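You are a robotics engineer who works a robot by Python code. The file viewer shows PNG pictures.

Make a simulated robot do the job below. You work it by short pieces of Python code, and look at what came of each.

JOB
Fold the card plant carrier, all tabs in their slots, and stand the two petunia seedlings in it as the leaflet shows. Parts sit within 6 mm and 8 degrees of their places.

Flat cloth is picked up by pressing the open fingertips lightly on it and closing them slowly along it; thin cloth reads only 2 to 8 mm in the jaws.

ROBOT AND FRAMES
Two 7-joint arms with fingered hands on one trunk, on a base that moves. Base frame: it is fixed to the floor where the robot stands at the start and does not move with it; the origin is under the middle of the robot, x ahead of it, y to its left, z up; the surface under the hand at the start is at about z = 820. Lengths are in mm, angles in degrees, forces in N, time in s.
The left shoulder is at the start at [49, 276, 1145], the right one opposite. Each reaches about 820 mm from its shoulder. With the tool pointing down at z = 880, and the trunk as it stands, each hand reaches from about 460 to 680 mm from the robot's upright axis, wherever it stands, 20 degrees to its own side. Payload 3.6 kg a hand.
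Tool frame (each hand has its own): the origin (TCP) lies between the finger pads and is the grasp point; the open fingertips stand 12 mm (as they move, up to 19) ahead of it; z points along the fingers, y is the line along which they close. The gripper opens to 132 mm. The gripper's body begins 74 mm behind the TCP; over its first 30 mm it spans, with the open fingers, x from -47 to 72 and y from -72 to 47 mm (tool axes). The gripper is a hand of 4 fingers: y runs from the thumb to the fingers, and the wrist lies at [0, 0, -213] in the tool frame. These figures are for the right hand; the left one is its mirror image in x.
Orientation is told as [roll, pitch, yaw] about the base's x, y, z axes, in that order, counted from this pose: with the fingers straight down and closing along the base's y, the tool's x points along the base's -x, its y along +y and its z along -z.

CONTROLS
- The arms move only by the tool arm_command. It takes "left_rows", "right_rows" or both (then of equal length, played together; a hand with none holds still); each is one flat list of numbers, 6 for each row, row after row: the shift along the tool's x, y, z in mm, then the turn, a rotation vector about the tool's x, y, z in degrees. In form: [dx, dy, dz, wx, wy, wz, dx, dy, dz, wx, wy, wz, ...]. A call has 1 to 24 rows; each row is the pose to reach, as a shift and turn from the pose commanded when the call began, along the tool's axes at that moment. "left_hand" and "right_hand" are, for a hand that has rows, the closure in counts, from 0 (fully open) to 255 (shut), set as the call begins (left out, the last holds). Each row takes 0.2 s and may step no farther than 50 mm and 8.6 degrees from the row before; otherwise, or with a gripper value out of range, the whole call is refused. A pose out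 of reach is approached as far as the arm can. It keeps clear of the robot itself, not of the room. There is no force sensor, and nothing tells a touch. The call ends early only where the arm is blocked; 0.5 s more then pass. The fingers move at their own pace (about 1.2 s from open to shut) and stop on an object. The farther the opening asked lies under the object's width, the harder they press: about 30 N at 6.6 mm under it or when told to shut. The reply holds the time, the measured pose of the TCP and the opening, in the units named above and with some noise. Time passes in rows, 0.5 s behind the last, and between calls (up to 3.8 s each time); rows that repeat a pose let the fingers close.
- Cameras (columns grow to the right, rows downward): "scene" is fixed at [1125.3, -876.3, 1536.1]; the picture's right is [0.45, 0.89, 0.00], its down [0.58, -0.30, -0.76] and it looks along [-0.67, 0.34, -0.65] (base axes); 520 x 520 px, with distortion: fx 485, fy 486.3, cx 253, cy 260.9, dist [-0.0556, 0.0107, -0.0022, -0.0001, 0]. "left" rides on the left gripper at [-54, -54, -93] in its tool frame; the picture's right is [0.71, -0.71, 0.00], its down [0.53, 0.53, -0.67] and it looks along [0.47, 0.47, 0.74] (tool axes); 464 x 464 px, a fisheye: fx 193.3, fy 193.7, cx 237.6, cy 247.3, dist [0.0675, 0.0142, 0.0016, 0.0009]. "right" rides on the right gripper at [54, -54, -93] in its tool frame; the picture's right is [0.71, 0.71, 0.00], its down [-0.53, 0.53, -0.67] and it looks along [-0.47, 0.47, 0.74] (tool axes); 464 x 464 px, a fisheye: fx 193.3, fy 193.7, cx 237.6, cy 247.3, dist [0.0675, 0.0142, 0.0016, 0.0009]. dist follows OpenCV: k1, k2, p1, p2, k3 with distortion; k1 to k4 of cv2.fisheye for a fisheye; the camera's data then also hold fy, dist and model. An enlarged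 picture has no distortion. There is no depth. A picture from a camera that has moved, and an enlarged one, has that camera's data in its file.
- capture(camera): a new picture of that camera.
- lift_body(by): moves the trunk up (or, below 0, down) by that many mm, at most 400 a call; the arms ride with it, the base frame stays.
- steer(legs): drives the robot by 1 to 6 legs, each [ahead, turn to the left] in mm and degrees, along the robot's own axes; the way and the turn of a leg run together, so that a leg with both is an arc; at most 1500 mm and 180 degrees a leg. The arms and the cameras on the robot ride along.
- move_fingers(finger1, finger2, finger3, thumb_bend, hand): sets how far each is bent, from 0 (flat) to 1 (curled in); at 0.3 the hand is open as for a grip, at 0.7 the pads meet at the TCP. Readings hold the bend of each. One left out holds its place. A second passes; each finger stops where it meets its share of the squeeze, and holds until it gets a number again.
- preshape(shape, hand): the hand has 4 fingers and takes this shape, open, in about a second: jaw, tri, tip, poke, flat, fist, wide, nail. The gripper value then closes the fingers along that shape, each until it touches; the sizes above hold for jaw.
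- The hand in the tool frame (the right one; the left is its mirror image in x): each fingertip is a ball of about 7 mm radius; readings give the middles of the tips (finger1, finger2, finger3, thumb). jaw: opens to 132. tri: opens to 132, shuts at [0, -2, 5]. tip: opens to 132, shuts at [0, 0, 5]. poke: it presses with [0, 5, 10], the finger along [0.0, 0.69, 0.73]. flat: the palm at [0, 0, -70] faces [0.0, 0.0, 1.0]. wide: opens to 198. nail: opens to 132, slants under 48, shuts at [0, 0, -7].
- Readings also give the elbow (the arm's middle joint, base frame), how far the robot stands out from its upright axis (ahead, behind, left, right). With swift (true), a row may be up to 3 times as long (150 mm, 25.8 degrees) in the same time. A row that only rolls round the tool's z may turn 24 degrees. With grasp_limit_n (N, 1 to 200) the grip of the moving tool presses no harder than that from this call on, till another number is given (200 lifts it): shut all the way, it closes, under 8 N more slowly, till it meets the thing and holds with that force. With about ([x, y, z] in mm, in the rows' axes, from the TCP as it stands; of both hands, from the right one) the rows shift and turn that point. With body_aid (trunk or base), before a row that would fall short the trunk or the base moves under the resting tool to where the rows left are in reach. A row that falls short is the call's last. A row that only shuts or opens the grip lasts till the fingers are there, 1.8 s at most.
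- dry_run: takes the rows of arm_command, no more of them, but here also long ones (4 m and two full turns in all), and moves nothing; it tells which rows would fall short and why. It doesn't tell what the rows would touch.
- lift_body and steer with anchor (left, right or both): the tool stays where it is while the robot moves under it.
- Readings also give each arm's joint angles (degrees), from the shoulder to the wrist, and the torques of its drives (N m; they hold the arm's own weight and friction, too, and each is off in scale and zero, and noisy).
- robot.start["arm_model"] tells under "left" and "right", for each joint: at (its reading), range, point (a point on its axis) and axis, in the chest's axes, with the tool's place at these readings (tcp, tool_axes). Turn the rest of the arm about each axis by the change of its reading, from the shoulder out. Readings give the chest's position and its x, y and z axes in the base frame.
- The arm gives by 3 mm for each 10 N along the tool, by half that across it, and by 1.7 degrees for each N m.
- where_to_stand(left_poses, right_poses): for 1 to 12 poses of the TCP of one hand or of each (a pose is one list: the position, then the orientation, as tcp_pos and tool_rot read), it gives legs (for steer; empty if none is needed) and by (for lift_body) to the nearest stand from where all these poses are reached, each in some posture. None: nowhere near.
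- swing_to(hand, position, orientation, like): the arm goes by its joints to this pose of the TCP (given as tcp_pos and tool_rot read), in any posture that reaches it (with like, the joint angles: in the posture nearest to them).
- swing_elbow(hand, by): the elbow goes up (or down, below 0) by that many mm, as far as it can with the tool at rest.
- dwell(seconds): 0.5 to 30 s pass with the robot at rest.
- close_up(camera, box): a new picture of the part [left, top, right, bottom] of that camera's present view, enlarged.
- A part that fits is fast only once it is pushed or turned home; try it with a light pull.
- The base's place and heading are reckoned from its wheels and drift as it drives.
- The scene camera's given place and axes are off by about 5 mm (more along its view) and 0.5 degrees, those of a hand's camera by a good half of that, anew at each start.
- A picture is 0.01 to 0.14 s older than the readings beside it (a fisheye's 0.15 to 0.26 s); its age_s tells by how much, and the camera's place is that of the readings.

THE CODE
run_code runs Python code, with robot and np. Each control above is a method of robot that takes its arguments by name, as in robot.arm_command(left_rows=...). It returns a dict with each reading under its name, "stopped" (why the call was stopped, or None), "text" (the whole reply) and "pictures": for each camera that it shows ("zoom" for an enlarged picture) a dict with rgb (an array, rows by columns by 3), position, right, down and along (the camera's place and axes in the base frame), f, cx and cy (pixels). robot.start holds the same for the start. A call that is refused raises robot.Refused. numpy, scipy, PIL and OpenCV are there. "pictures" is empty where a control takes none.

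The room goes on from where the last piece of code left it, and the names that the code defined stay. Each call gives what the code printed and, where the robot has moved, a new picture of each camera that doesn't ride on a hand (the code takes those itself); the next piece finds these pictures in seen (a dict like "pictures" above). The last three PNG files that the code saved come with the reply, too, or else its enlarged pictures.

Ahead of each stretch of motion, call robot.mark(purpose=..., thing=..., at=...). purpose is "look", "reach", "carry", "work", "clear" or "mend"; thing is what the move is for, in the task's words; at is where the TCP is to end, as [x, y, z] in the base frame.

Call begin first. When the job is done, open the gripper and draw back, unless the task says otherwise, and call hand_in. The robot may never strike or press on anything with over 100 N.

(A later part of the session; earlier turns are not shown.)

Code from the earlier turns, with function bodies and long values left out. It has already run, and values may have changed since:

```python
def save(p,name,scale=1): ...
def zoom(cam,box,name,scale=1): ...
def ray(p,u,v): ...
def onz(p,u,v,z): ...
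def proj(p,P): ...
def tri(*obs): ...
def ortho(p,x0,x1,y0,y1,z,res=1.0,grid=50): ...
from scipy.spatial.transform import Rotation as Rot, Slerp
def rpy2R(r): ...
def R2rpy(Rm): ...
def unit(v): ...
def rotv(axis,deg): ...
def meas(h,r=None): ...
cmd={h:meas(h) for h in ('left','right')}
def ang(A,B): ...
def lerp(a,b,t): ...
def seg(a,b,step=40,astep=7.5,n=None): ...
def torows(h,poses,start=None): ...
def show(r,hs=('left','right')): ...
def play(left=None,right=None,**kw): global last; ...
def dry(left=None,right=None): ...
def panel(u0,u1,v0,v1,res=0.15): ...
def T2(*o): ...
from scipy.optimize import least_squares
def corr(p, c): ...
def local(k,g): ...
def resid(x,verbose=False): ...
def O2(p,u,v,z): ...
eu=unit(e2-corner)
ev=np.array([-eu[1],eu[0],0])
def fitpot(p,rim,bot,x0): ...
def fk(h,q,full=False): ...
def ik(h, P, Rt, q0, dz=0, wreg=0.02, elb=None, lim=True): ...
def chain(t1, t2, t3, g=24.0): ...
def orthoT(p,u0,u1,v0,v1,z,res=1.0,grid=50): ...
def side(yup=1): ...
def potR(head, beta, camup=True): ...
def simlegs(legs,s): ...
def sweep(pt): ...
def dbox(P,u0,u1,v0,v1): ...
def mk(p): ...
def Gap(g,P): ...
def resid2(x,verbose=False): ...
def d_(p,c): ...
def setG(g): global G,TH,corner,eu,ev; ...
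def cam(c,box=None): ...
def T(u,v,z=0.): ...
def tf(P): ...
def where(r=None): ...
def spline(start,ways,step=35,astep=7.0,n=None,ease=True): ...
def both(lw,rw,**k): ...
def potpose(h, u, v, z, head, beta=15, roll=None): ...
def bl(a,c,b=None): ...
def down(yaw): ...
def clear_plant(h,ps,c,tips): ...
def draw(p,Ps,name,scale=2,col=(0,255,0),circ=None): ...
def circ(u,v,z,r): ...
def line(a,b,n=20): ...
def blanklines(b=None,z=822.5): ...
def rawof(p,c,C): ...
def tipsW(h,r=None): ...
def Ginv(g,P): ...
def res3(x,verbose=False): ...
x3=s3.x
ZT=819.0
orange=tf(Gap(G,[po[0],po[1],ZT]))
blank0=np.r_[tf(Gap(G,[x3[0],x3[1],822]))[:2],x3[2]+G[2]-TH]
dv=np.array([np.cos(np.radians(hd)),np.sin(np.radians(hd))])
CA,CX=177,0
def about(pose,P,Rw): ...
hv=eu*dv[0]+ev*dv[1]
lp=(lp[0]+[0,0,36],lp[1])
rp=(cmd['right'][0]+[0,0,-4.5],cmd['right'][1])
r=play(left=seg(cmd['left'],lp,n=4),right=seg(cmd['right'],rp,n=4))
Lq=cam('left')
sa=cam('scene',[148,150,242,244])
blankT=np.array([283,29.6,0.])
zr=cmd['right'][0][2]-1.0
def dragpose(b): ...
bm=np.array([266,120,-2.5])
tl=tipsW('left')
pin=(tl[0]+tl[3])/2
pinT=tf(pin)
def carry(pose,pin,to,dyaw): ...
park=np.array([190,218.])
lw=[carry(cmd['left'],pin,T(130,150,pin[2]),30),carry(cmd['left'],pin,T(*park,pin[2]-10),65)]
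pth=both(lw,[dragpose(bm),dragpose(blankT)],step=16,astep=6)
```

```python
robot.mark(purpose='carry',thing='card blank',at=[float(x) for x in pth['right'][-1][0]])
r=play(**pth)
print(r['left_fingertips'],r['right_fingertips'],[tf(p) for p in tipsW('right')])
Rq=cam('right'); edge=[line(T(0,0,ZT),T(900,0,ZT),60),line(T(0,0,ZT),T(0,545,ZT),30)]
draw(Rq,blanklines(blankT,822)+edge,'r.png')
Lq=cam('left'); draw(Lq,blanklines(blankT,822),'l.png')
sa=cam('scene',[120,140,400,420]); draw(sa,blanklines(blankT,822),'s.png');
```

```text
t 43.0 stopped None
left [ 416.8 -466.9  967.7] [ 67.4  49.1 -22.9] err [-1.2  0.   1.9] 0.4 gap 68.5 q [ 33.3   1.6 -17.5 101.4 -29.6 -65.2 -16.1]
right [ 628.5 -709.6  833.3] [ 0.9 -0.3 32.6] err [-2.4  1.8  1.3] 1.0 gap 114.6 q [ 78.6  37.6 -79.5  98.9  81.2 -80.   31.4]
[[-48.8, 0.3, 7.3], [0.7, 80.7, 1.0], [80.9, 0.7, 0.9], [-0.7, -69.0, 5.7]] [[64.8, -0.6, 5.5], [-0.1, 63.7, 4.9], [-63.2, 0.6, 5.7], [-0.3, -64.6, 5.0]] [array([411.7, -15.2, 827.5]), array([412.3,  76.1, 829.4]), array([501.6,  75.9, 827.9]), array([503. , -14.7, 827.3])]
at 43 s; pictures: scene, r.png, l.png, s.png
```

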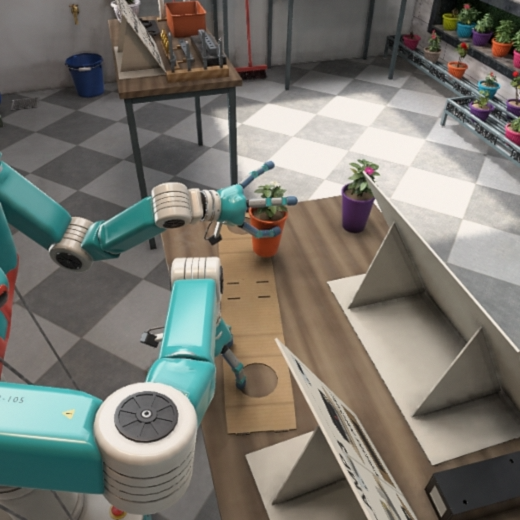

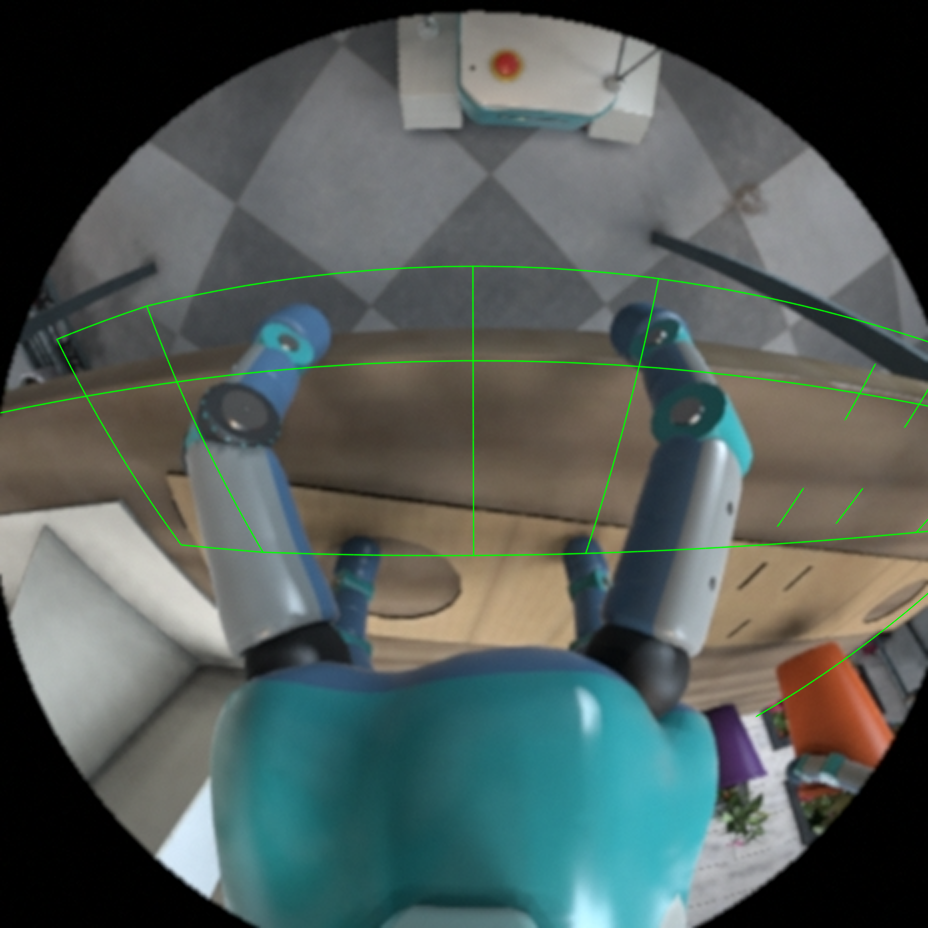

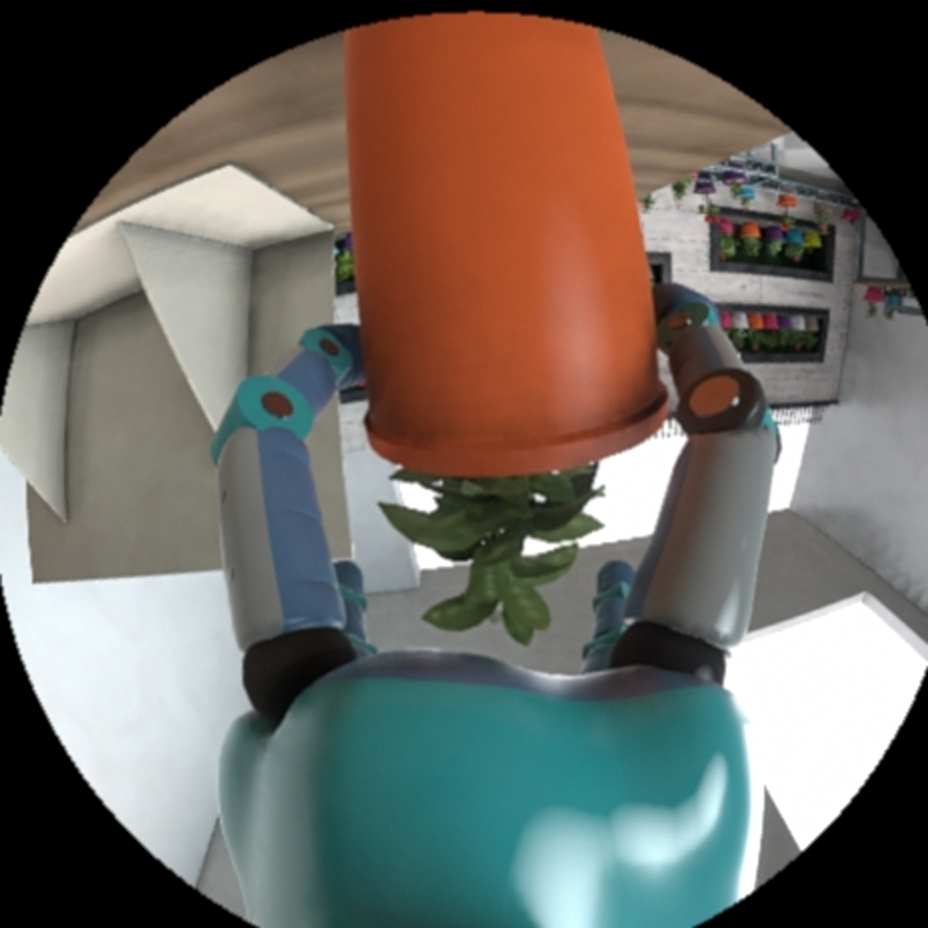

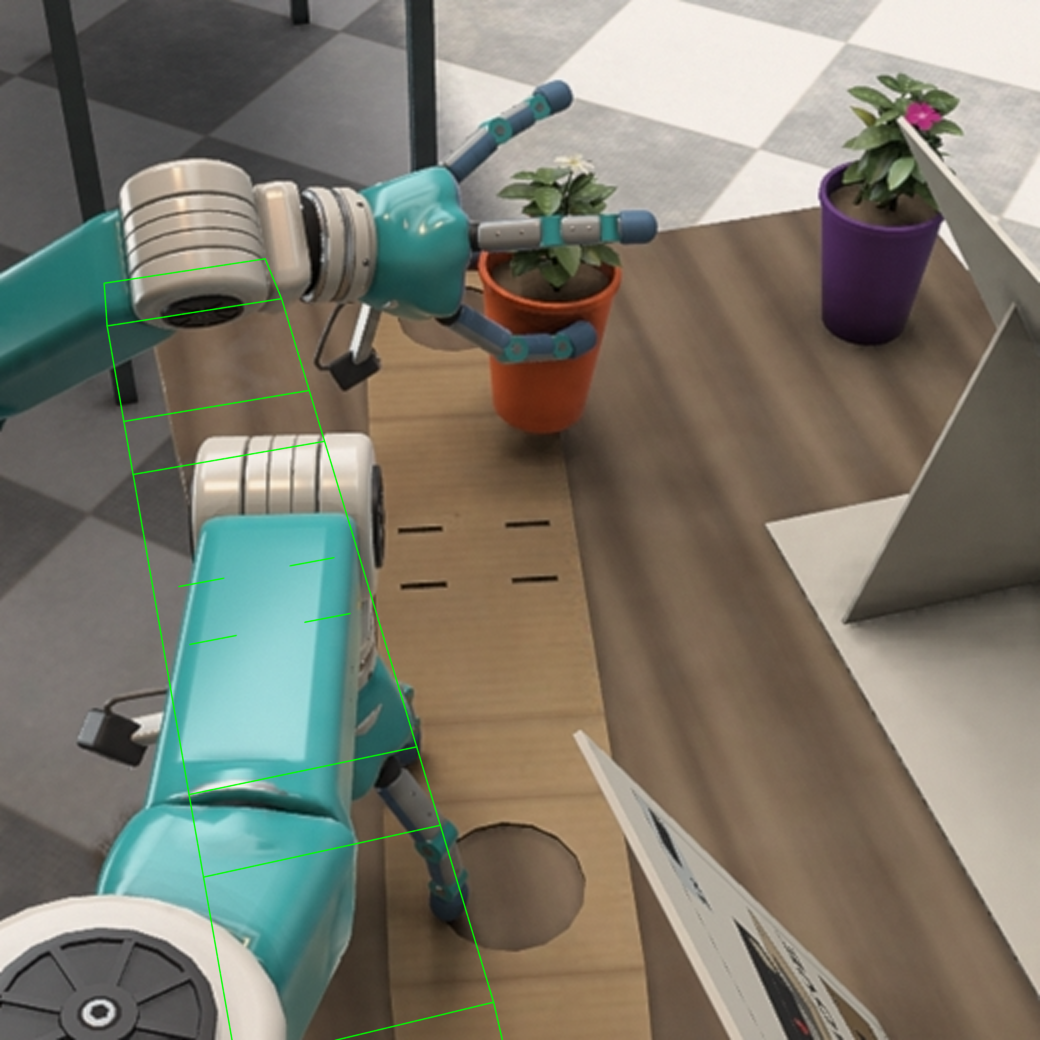

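```python
def sbox(Ps,half=44):
    c=proj(cam('scene'),np.array(Ps)).mean(0); c=np.clip(c,half,520-half); return [c[0]-half,c[1]-half,c[0]+half,c[1]+half]
s1=cam('scene',[205,250,292,337]); save(s1,'a.png',2)
s2_=cam('scene',[215,355,302,442]); save(s2_,'b.png',2)
```

```text
at 43 s; pictures: a.png, b.png
```

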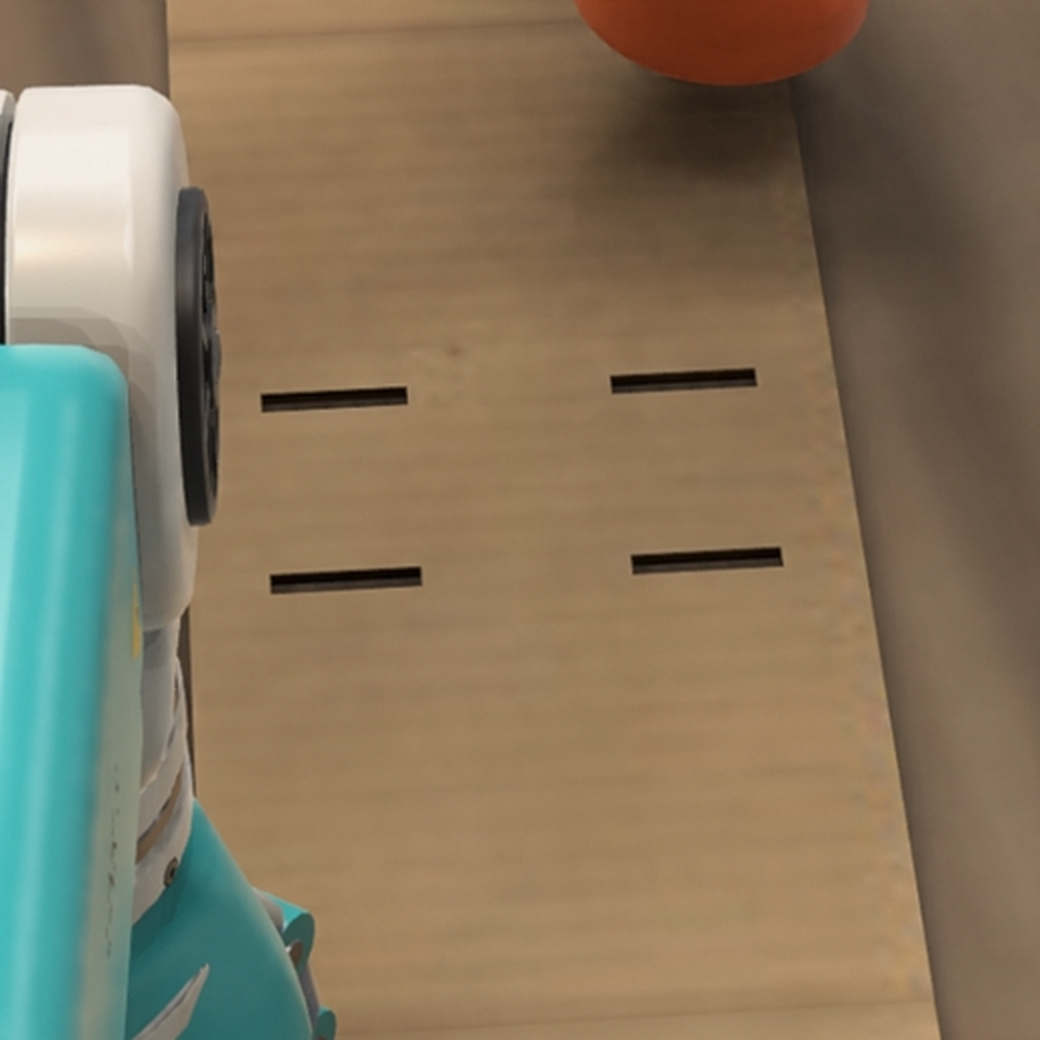

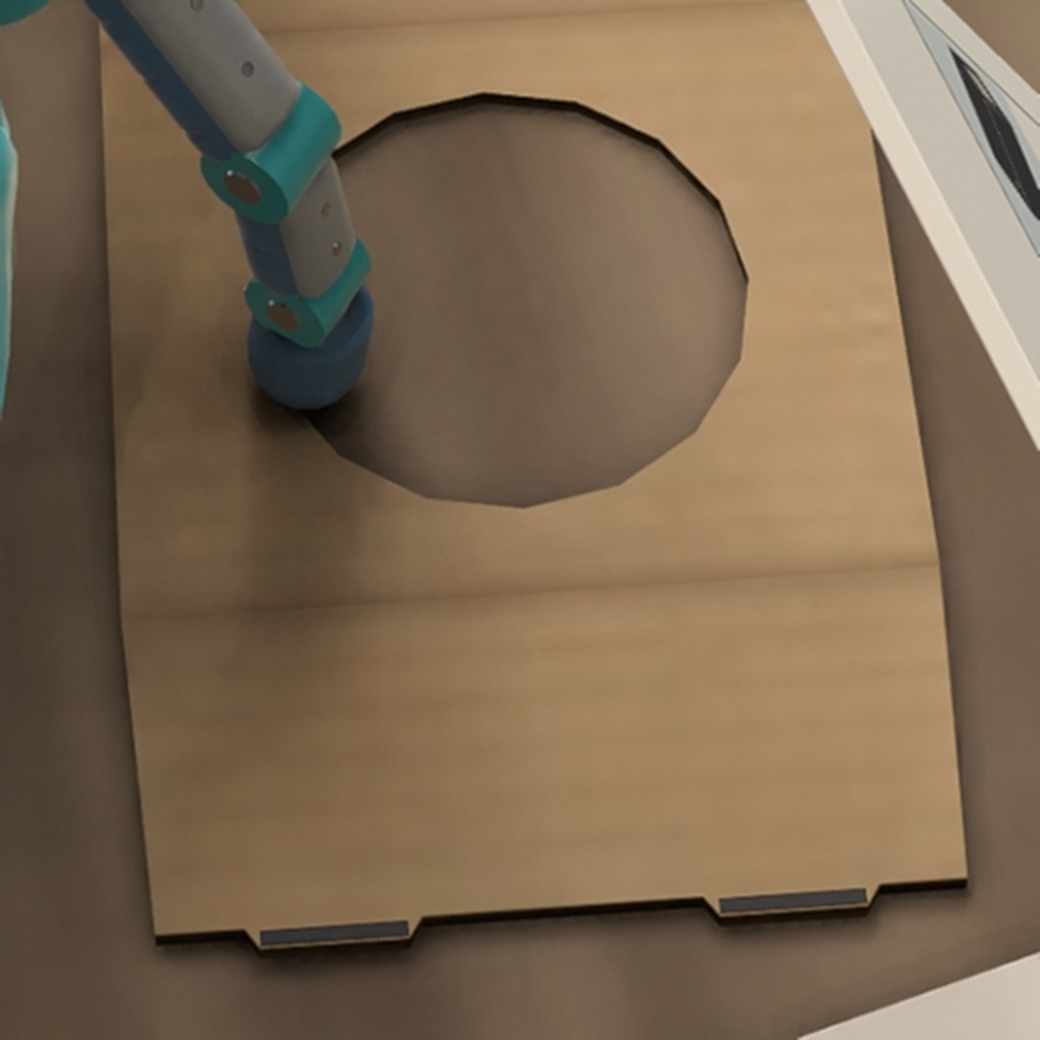

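```python
GEO=x3[4:12].copy()
def fitblank(ob,z=822.,b0=None):
    def f(b): return np.concatenate([proj(p,T(*bl(*local(k,GEO),b),z))[0]-[(u-.5)/2,(v-.5)/2] for p,k,u,v in ob])
    s=least_squares(f,blank0 if b0 is None else b0); print('fit',np.round(s.x,2),'res',s.fun); return s.x
blank1=fitblank([(s1,'slAS',262,403),(s1,'slAN',756,377),(s1,'slBS',271,584),(s1,'slBN',782,557),(s2_,'f_endS',155,935),(s2_,'f_endN',967,877),(s2_,'f3S',121,620),(s2_,'f3N',939,563)])
for a in (60,100,140):
    c=bl(a,0,blank1); print(a,c)
    dry(right=[(T(*c,850),down(45+blank1[2])),(T(*c,822),down(45+blank1[2])),(T(*bl(a,0,blankT),822),down(45))])
```

```text
fit [279.3 151.7 -10.8] res [ 0.  -0.9 -0.3 -0.7  0.1 -0.6 -0.4 -0.8 -0.   0.5  0.2  1.1  0.4 -0.6 -0.   0.7]
60 [338.3 140.5]
every row is in reach
right fingertips at the last pose, as now bent (base frame): [[463.0, -722.0, 814.0], [482.0, -634.0, 814.0], [570.0, -653.0, 815.0], [552.0, -741.0, 815.0]]
100 [377.5 133. ]
every row is in reach
right fingertips at the last pose, as now bent (base frame): [[502.0, -731.0, 814.0], [521.0, -642.0, 815.0], [609.0, -662.0, 815.0], [591.0, -750.0, 815.0]]
140 [416.8 125.6]
every row is in reach
right fingertips at the last pose, as now bent (base frame): [[541.0, -739.0, 815.0], [560.0, -650.0, 815.0], [648.0, -670.0, 815.0], [630.0, -758.0, 815.0]]
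at 43 s; pictures: scene
```

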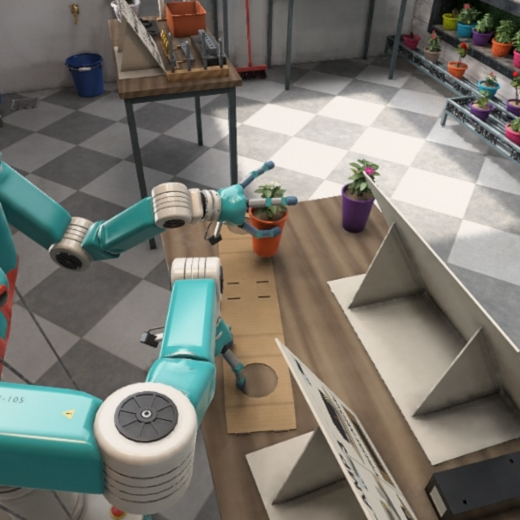

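```python
CA,CX=65,0
c=bl(CA,0,blank1); Rs=down(45+blank1[2])
up=(cmd['right'][0]+[0,0,14],cmd['right'][1])
robot.mark(purpose='mend',thing='card blank',at=[float(x) for x in T(*c,821)])
r=play(right=spline(cmd['right'],[up,(T(*((c+tf(up[0])[:2])/2),852),lerp(up,(up[0],Rs),0.5)[1]),(T(*c,842),Rs)],step=28),right_hand=0)
r=robot.move_fingers(finger1=0.11,finger2=0.11,finger3=0.11,thumb_bend=0.11,hand='right'); last=r; show(r)
def inblank(P,b):
    q=tf(P); t=np.radians(b[2]); d=q[:2]-b[:2]; return np.array([d[0]*np.cos(t)+d[1]*np.sin(t),-d[0]*np.sin(t)+d[1]*np.cos(t),q[2]])
print(r['right_fingertips'],[inblank(p,blank1) for p in tipsW('right')])
Rq=cam('right'); draw(Rq,blanklines(blank1,822)+edge+[np.r_[p[:2],819][None] for p in tipsW('right')],'r.png');
```

```text
t 45.1 stopped None
right [ 538.1 -579.8  839.2] [-0.2  0.3 22.3] err [-2.  -0.7 -2.8] 0.5 gap 131.5 q [ 87.6   4.3 -76.8  39.1  87.1 -82.1  15.8]
t 45.9 stopped None
left [ 416.6 -466.8  968.1] [ 67.4  49.2 -23. ] err [-1.4  0.1  2.3] 0.4 gap 68.5 q [ 33.2   1.7 -17.5 101.6 -29.4 -65.2 -16.2]
right [ 538.4 -579.7  839. ] [-0.1  0.2 22.2] err [-1.7 -0.6 -3. ] 0.3 gap 113.7 q [ 87.6   4.5 -76.9  39.5  87.  -82.   16. ]
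[[91.6, -0.2, -6.0], [-1.1, 90.2, -5.1], [-89.6, 0.5, -5.8], [0.4, -91.2, -5.9]] [array([ -0.7, -66.4, 845.3]), array([  0.4,  63.1, 843.9]), array([126.4,  62.7, 844.5]), array([128.1, -65.7, 845.1])]
at 46 s; pictures: scene, r.png
```

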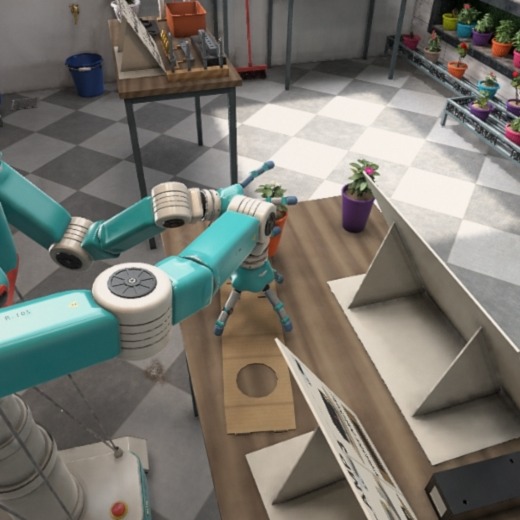

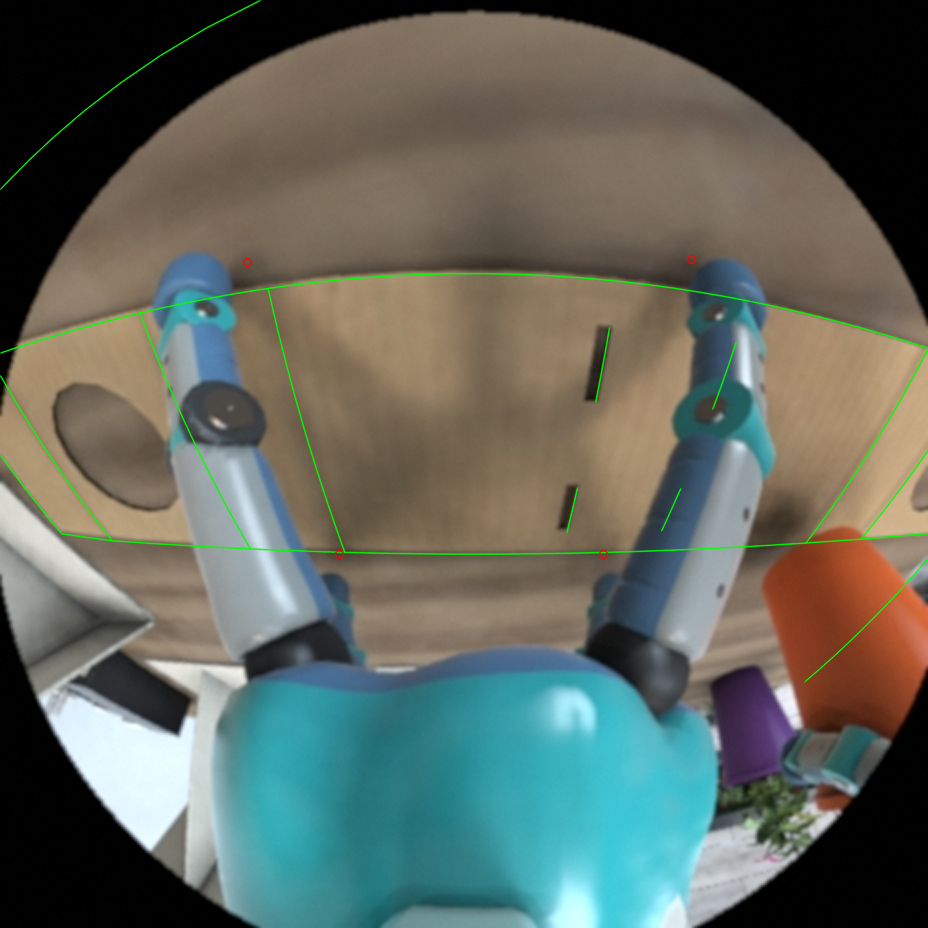

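```python
cmd['right']=(meas('right')[0],cmd['right'][1])
nb=rotv([0,0,1],blank1[2])@ev
tg=(cmd['right'][0]+nb*2.0+[0,0,-18.6],cmd['right'][1])
r=play(right=spline(cmd['right'],[(cmd['right'][0]+nb*2.0+[0,0,-9],cmd['right'][1]),tg],step=9))
print(r['right_fingertips'],[inblank(p,blank1) for p in tipsW('right')],r['right_joint torques'])
s1=cam('scene',[205,262,305,362]); draw(s1,blanklines(blank1,822),'a.png');
```

```text
t 47.1 stopped None
right [ 541.2 -577.8  820.7] [-0.2  0.2 22.3] err [2.  0.1 0.3] 0.4 gap 114.4 q [ 86.1   2.9 -77.2  36.4  86.2 -80.6  14.2]
[[92.4, 0.1, -5.5], [0.5, 92.0, -6.3], [-92.5, 0.1, -5.8], [0.4, -91.2, -5.9]] [array([  0.4, -64. , 826.5]), array([ -0.3,  65.9, 826.7]), array([130.4,  67.5, 826.2]), array([130. , -62.8, 826.9])] [13.79, 3.3, 3.32, -0.51, 0.02, -0.04, -0.04]
at 47 s; pictures: scene, a.png
```

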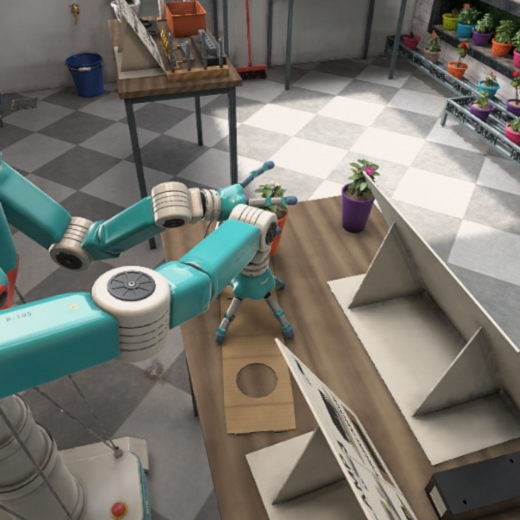

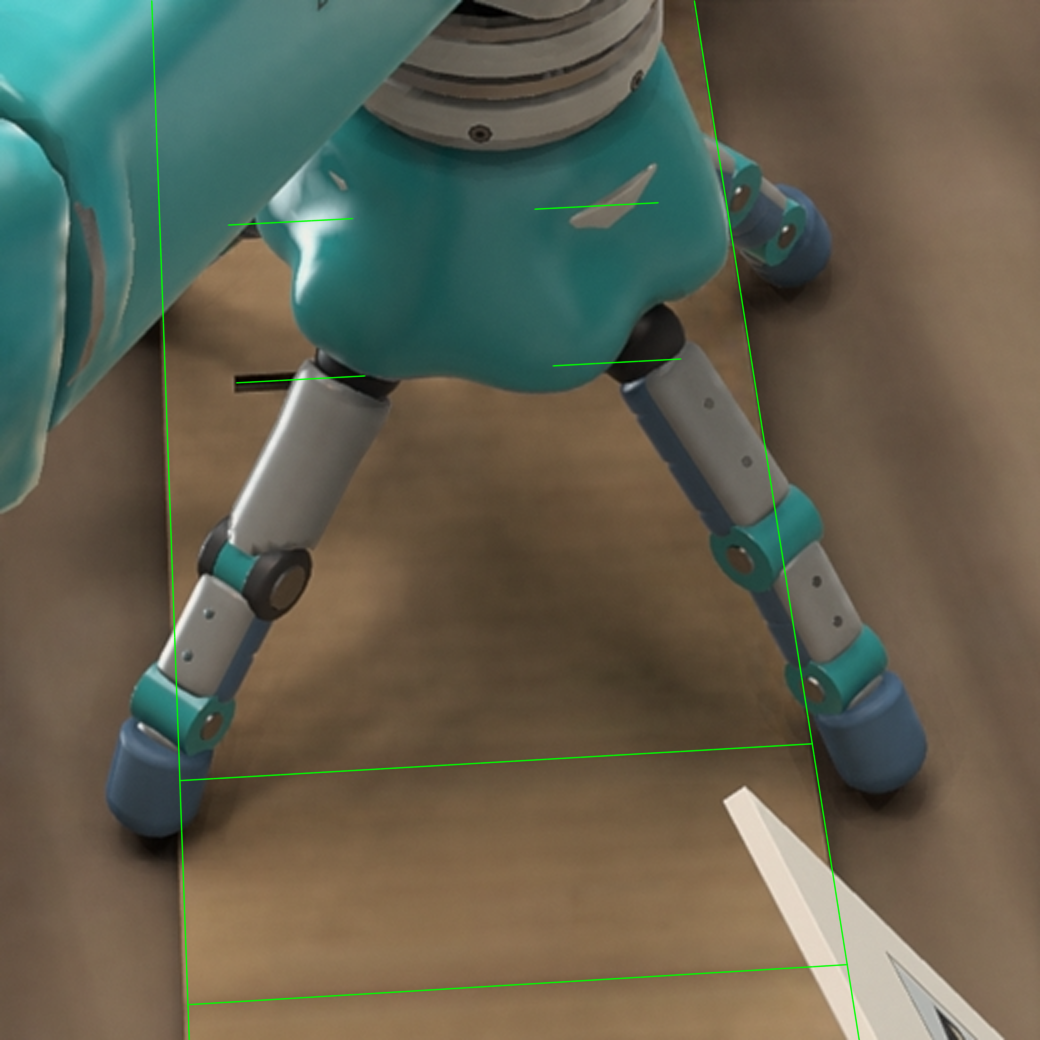

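```python
cmd['right']=(meas('right')[0],cmd['right'][1])
zr=cmd['right'][0][2]-1.0
def dragpose(b): return T(*bl(CA,-1.7,b),zr),down(45+b[2])
pth=spline(cmd['right'],[dragpose(np.array([279.5,145,-10.5])),dragpose(np.array([282,85,-2.0])),dragpose(np.array([283,29.6,0.7]))],step=14,astep=3)
robot.mark(purpose='carry',thing='card blank',at=[float(x) for x in pth[-1][0]])
r=play(right=pth)
print(r['right_fingertips'],[tf(p) for p in tipsW('right')])
s1=cam('scene',[150,290,310,450]); draw(s1,blanklines(blankT,822)+edge,'a.png')
Rq=cam('right'); draw(Rq,blanklines(blankT,822)+edge,'r.png');
```

```text
t 49.5 stopped None
right [ 521.9 -688.4  820.3] [ 0.  -0.4 33.4] err [0.6 0.1 0.6] 0.4 gap 114.4 q [ 82.3  17.8 -80.7  81.4  81.5 -80.7  33.4]
[[92.4, 0.1, -5.5], [0.5, 92.0, -6.3], [-92.5, 0.1, -5.8], [0.4, -91.2, -5.9]] [array([283.9, -37.2, 825.2]), array([282.4,  92.8, 826.6]), array([413.1,  95.1, 826.7]), array([413.5, -35.2, 826.2])]
at 49 s; pictures: scene, a.png, r.png
```

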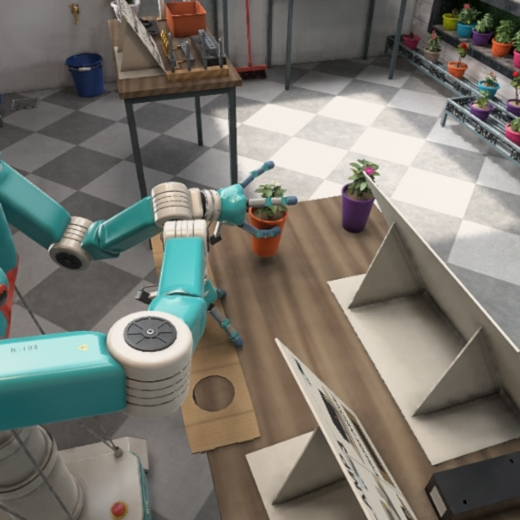

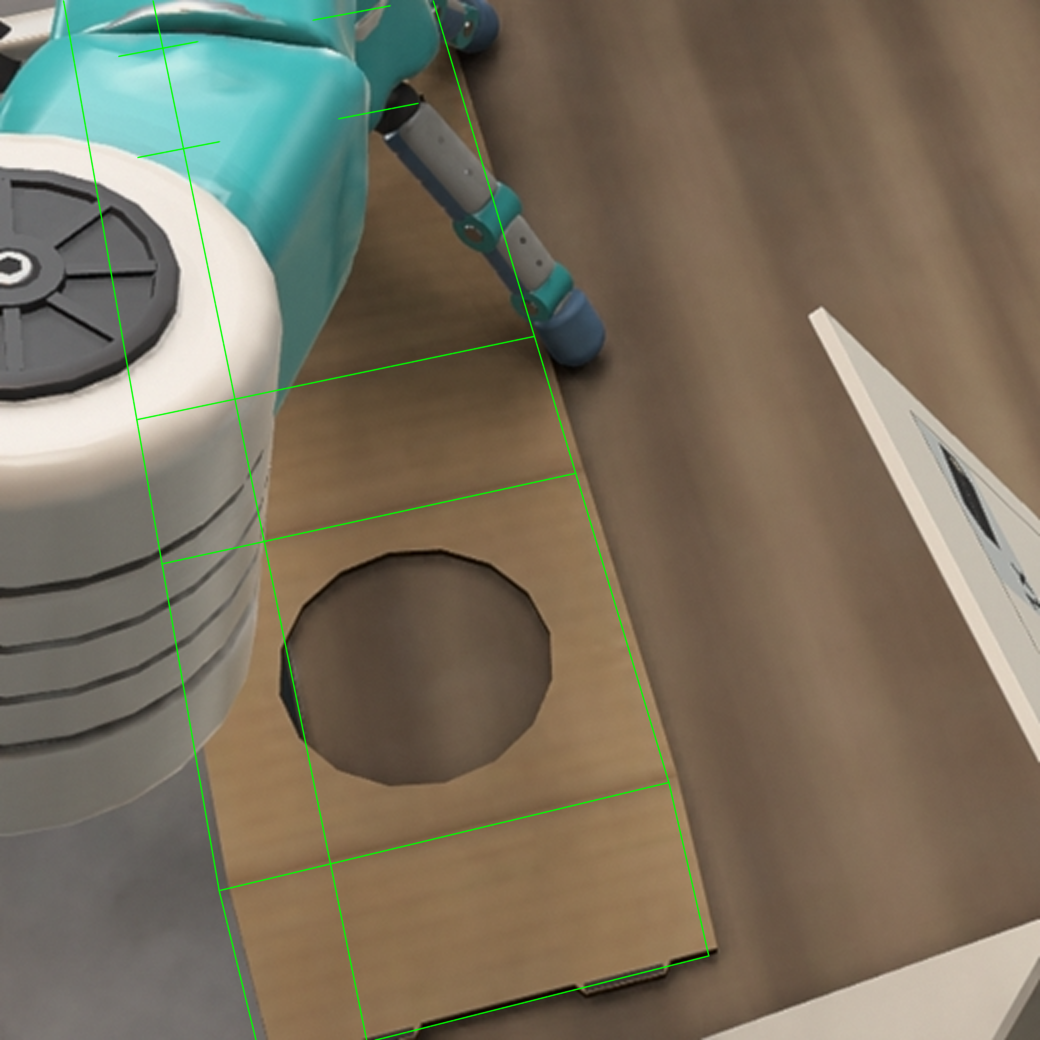

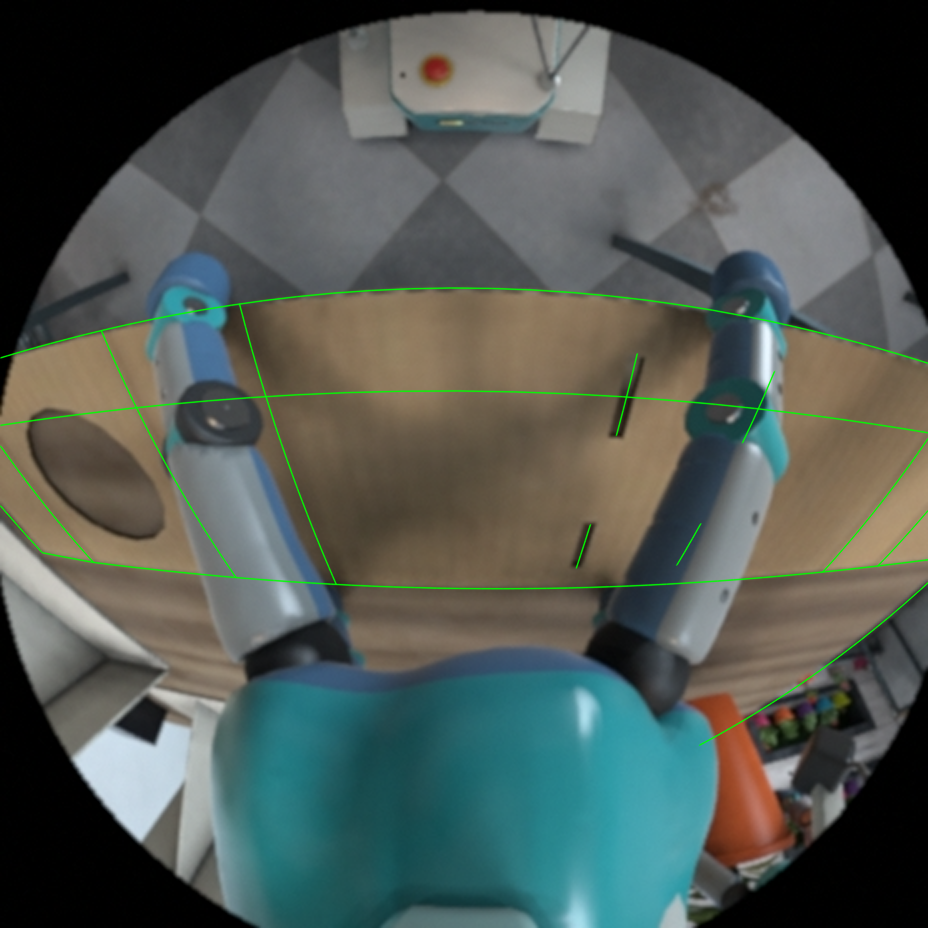

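```python
s1=cam('scene',[130,205,217,292]); draw(s1,blanklines(blankT,822)+edge,'a.png')
s2_=cam('scene',[178,372,265,459]); save(s2_,'b.png',2)
sa=cam('scene',[225,178,312,265]); save(sa,'c.png',2)
la=cam('left')
```

```text
at 49 s; pictures: a.png, b.png, c.png
```

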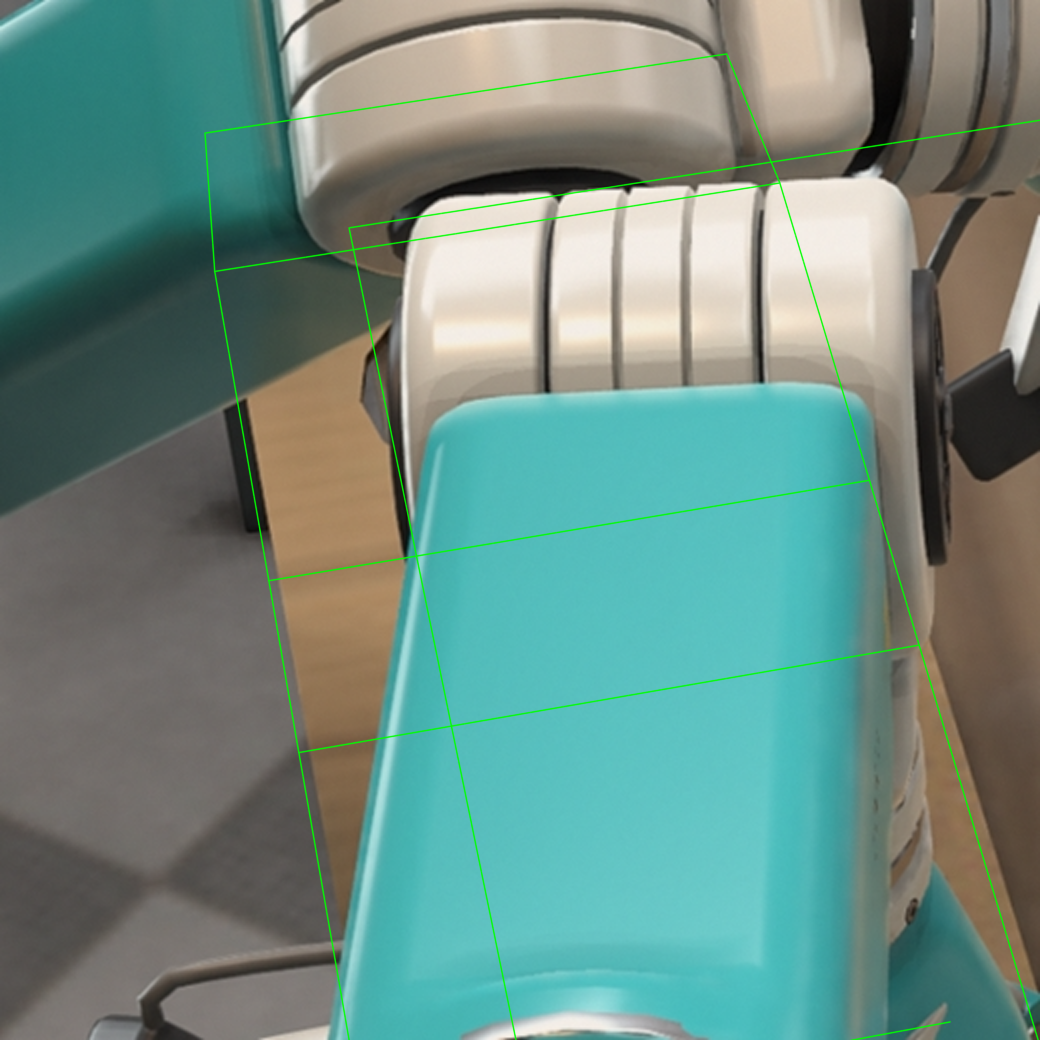

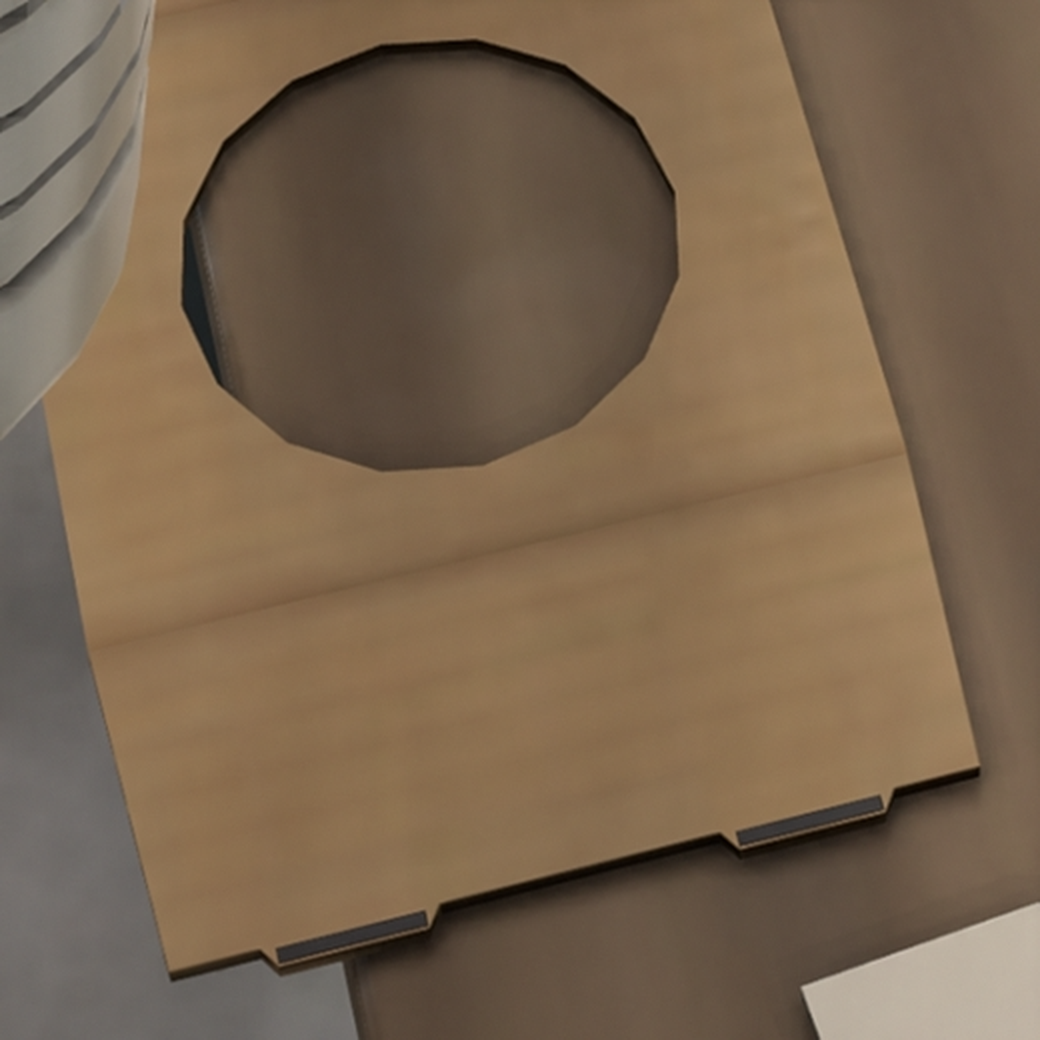

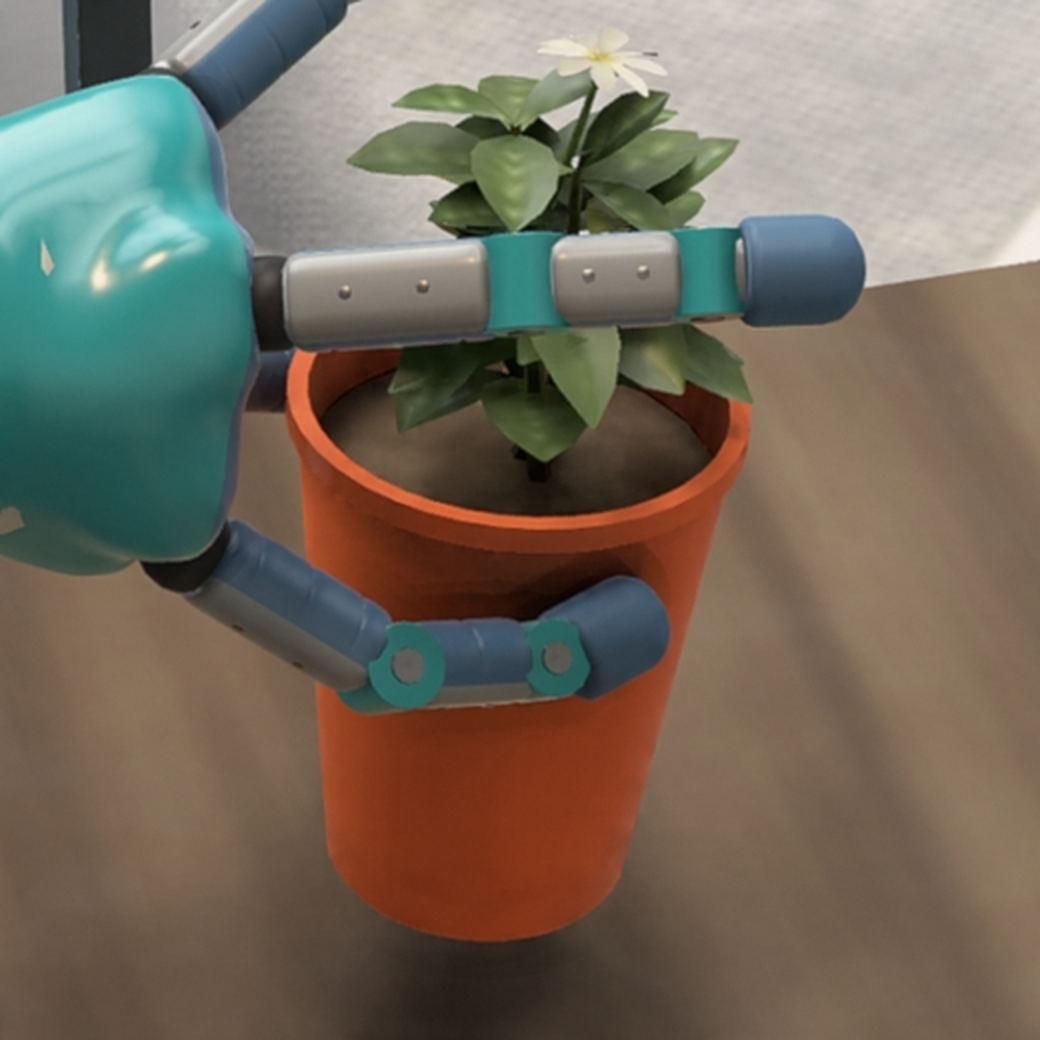

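```python
blank2=fitblank([(s2_,'f_endS',169,972),(s2_,'f_endN',979,765),(s2_,'f3S',90,652),(s2_,'f3N',905,450),(s1,'n2S',281,578),(s1,'n1S',312,750)],b0=blankT)
print('edge',tf(O2(s2_,344,965,ZT)),tf(O2(s2_,360,1039,ZT)))
PH=97.7
def potR_(h): return 26.6+(37.0-26.6)*h/91.
def potframe(x):
    Rm=Rot.from_rotvec(np.radians(x[3])*eu+np.radians(x[4])*ev).as_matrix(); return T(*x[:3]),Rm
def fitpot3(ob,x0):
    ts=np.linspace(0,2*np.pi,721)
    def f(x):
        B,Rm=potframe(x); r=[]
        for p,kind,pts_ in ob:
            for u,v in pts_:
                o,d=ray(p,(u-.5)/2,(v-.5)/2); o=Rm.T@(o-B); d=Rm.T@d
                if kind=='side':
                    hs=np.linspace(0,91,92); w=np.stack([0*hs,0*hs,hs],1)-o; dist=np.linalg.norm(w-np.outer(w@d,d),axis=1); r.append((dist-potR_(hs)*0.9935).min())
                else:
                    h,rad={'rim':(PH,40.1),'lip':(PH-6.5,39.6),'bot':(0.5,26.8)}[kind]
                    t=(h-o[2])/d[2]; q=o+t*d; n=unit(np.r_[q[:2],0]); tg=np.array([-n[1],n[0],0]); m=unit(np.cross(tg,d))
                    r.append((np.hypot(*q[:2])-rad)*abs(n@m))
        return np.r_[r,0.02*x[3],0.02*x[4]]
    s=least_squares(f,x0); print('pot bottom',s.x[:3],'lean about u, v',s.x[3:],'res',s.fun); return s.x
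px=fitpot3([(sa,'rim',[(287,395),(310,452),(380,497),(460,521),(540,528),(620,519),(700,484),(748,430)]),(sa,'bot',[(335,872),(380,913),(440,936),(500,940),(570,921),(612,888)]),
            (sa,'side',[(304,520),(320,750),(326,840),(712,545),(660,735),(630,845)]),
            (la,'side',[(346,50),(350,170),(358,300),(599,50),(622,170),(648,280)]),(la,'rim',[(420,470),(500,475),(580,467)])],np.array([190,218,845,0,0.]))
```

```text
fit [282.   32.    0.1] res [ 0.1  0.3  0.8  1.1 -0.8 -1.3  0.9  1.  -0.5 -1.2 -0.7 -1.5]
edge [604.6  -0.2 819. ] [614.9  -0.1 819. ]
pot bottom [191.7 212.  847.4] lean about u, v [-4.  -2.3] res [-0.4  0.5  0.2  0.1 -0.1 -0.3 -0.9  0.3  0.4  0.2  0.4  0.2 -0.3 -0.1  0.6  0.6  0.7  1.6  1.1  0.8 -0.9 -0.3  0.4  0.2 -0.9  0.6 -0.1  0.1  0.6 -0.1 -0. ]
at 49 s; pictures: none, as the robot has not moved
```

```python
B,Rp_=potframe(px)
cmd['left']=meas('left')
lv=about(cmd['left'],B,Rp_.T)
lw=[(lv[0]+[0,0,-17],lv[1]),(lv[0]+[0,0,ZT-px[2]-0.6],lv[1])]
rw=[(cmd['right'][0]+[0,0,14]+0.7*ev,cmd['right'][1]),(cmd['right'][0]+[0,0,60]+eu*15,cmd['right'][1])]
robot.mark(purpose='carry',thing='orange petunia seedling',at=[float(x) for x in lw[-1][0]])
n=6
r=play(left=spline(cmd['left'],lw,n=n),right=spline(cmd['right'],rw,n=n))
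print(r['left_fingertips'])
sa=cam('scene',[225,182,312,269]); draw(sa,[circ(px[0],px[1],ZT+PH,40.1),circ(px[0],px[1],ZT+.5,26.8)],'c.png');
```

```text
t 51.2 stopped None
left [ 421.1 -476.9  937.9] [ 73.   51.8 -18.6] err [ 1.4 -0.8 -1.1] 0.3 gap 67.7 q [ 28.1   1.5 -21.   99.9 -37.6 -58.  -10.6]
right [ 535.1 -693.   879.7] [-0.1 -0.3 33.3] err [-0.9 -1.3  0. ] 0.3 gap 114.4 q [ 86.9  23.  -77.2  87.5  86.5 -85.2  34.7]
[[-47.6, 0.5, 7.2], [0.7, 80.7, 1.0], [80.9, 0.7, 0.9], [-0.7, -69.0, 5.7]]
at 51 s; pictures: scene, c.png
```

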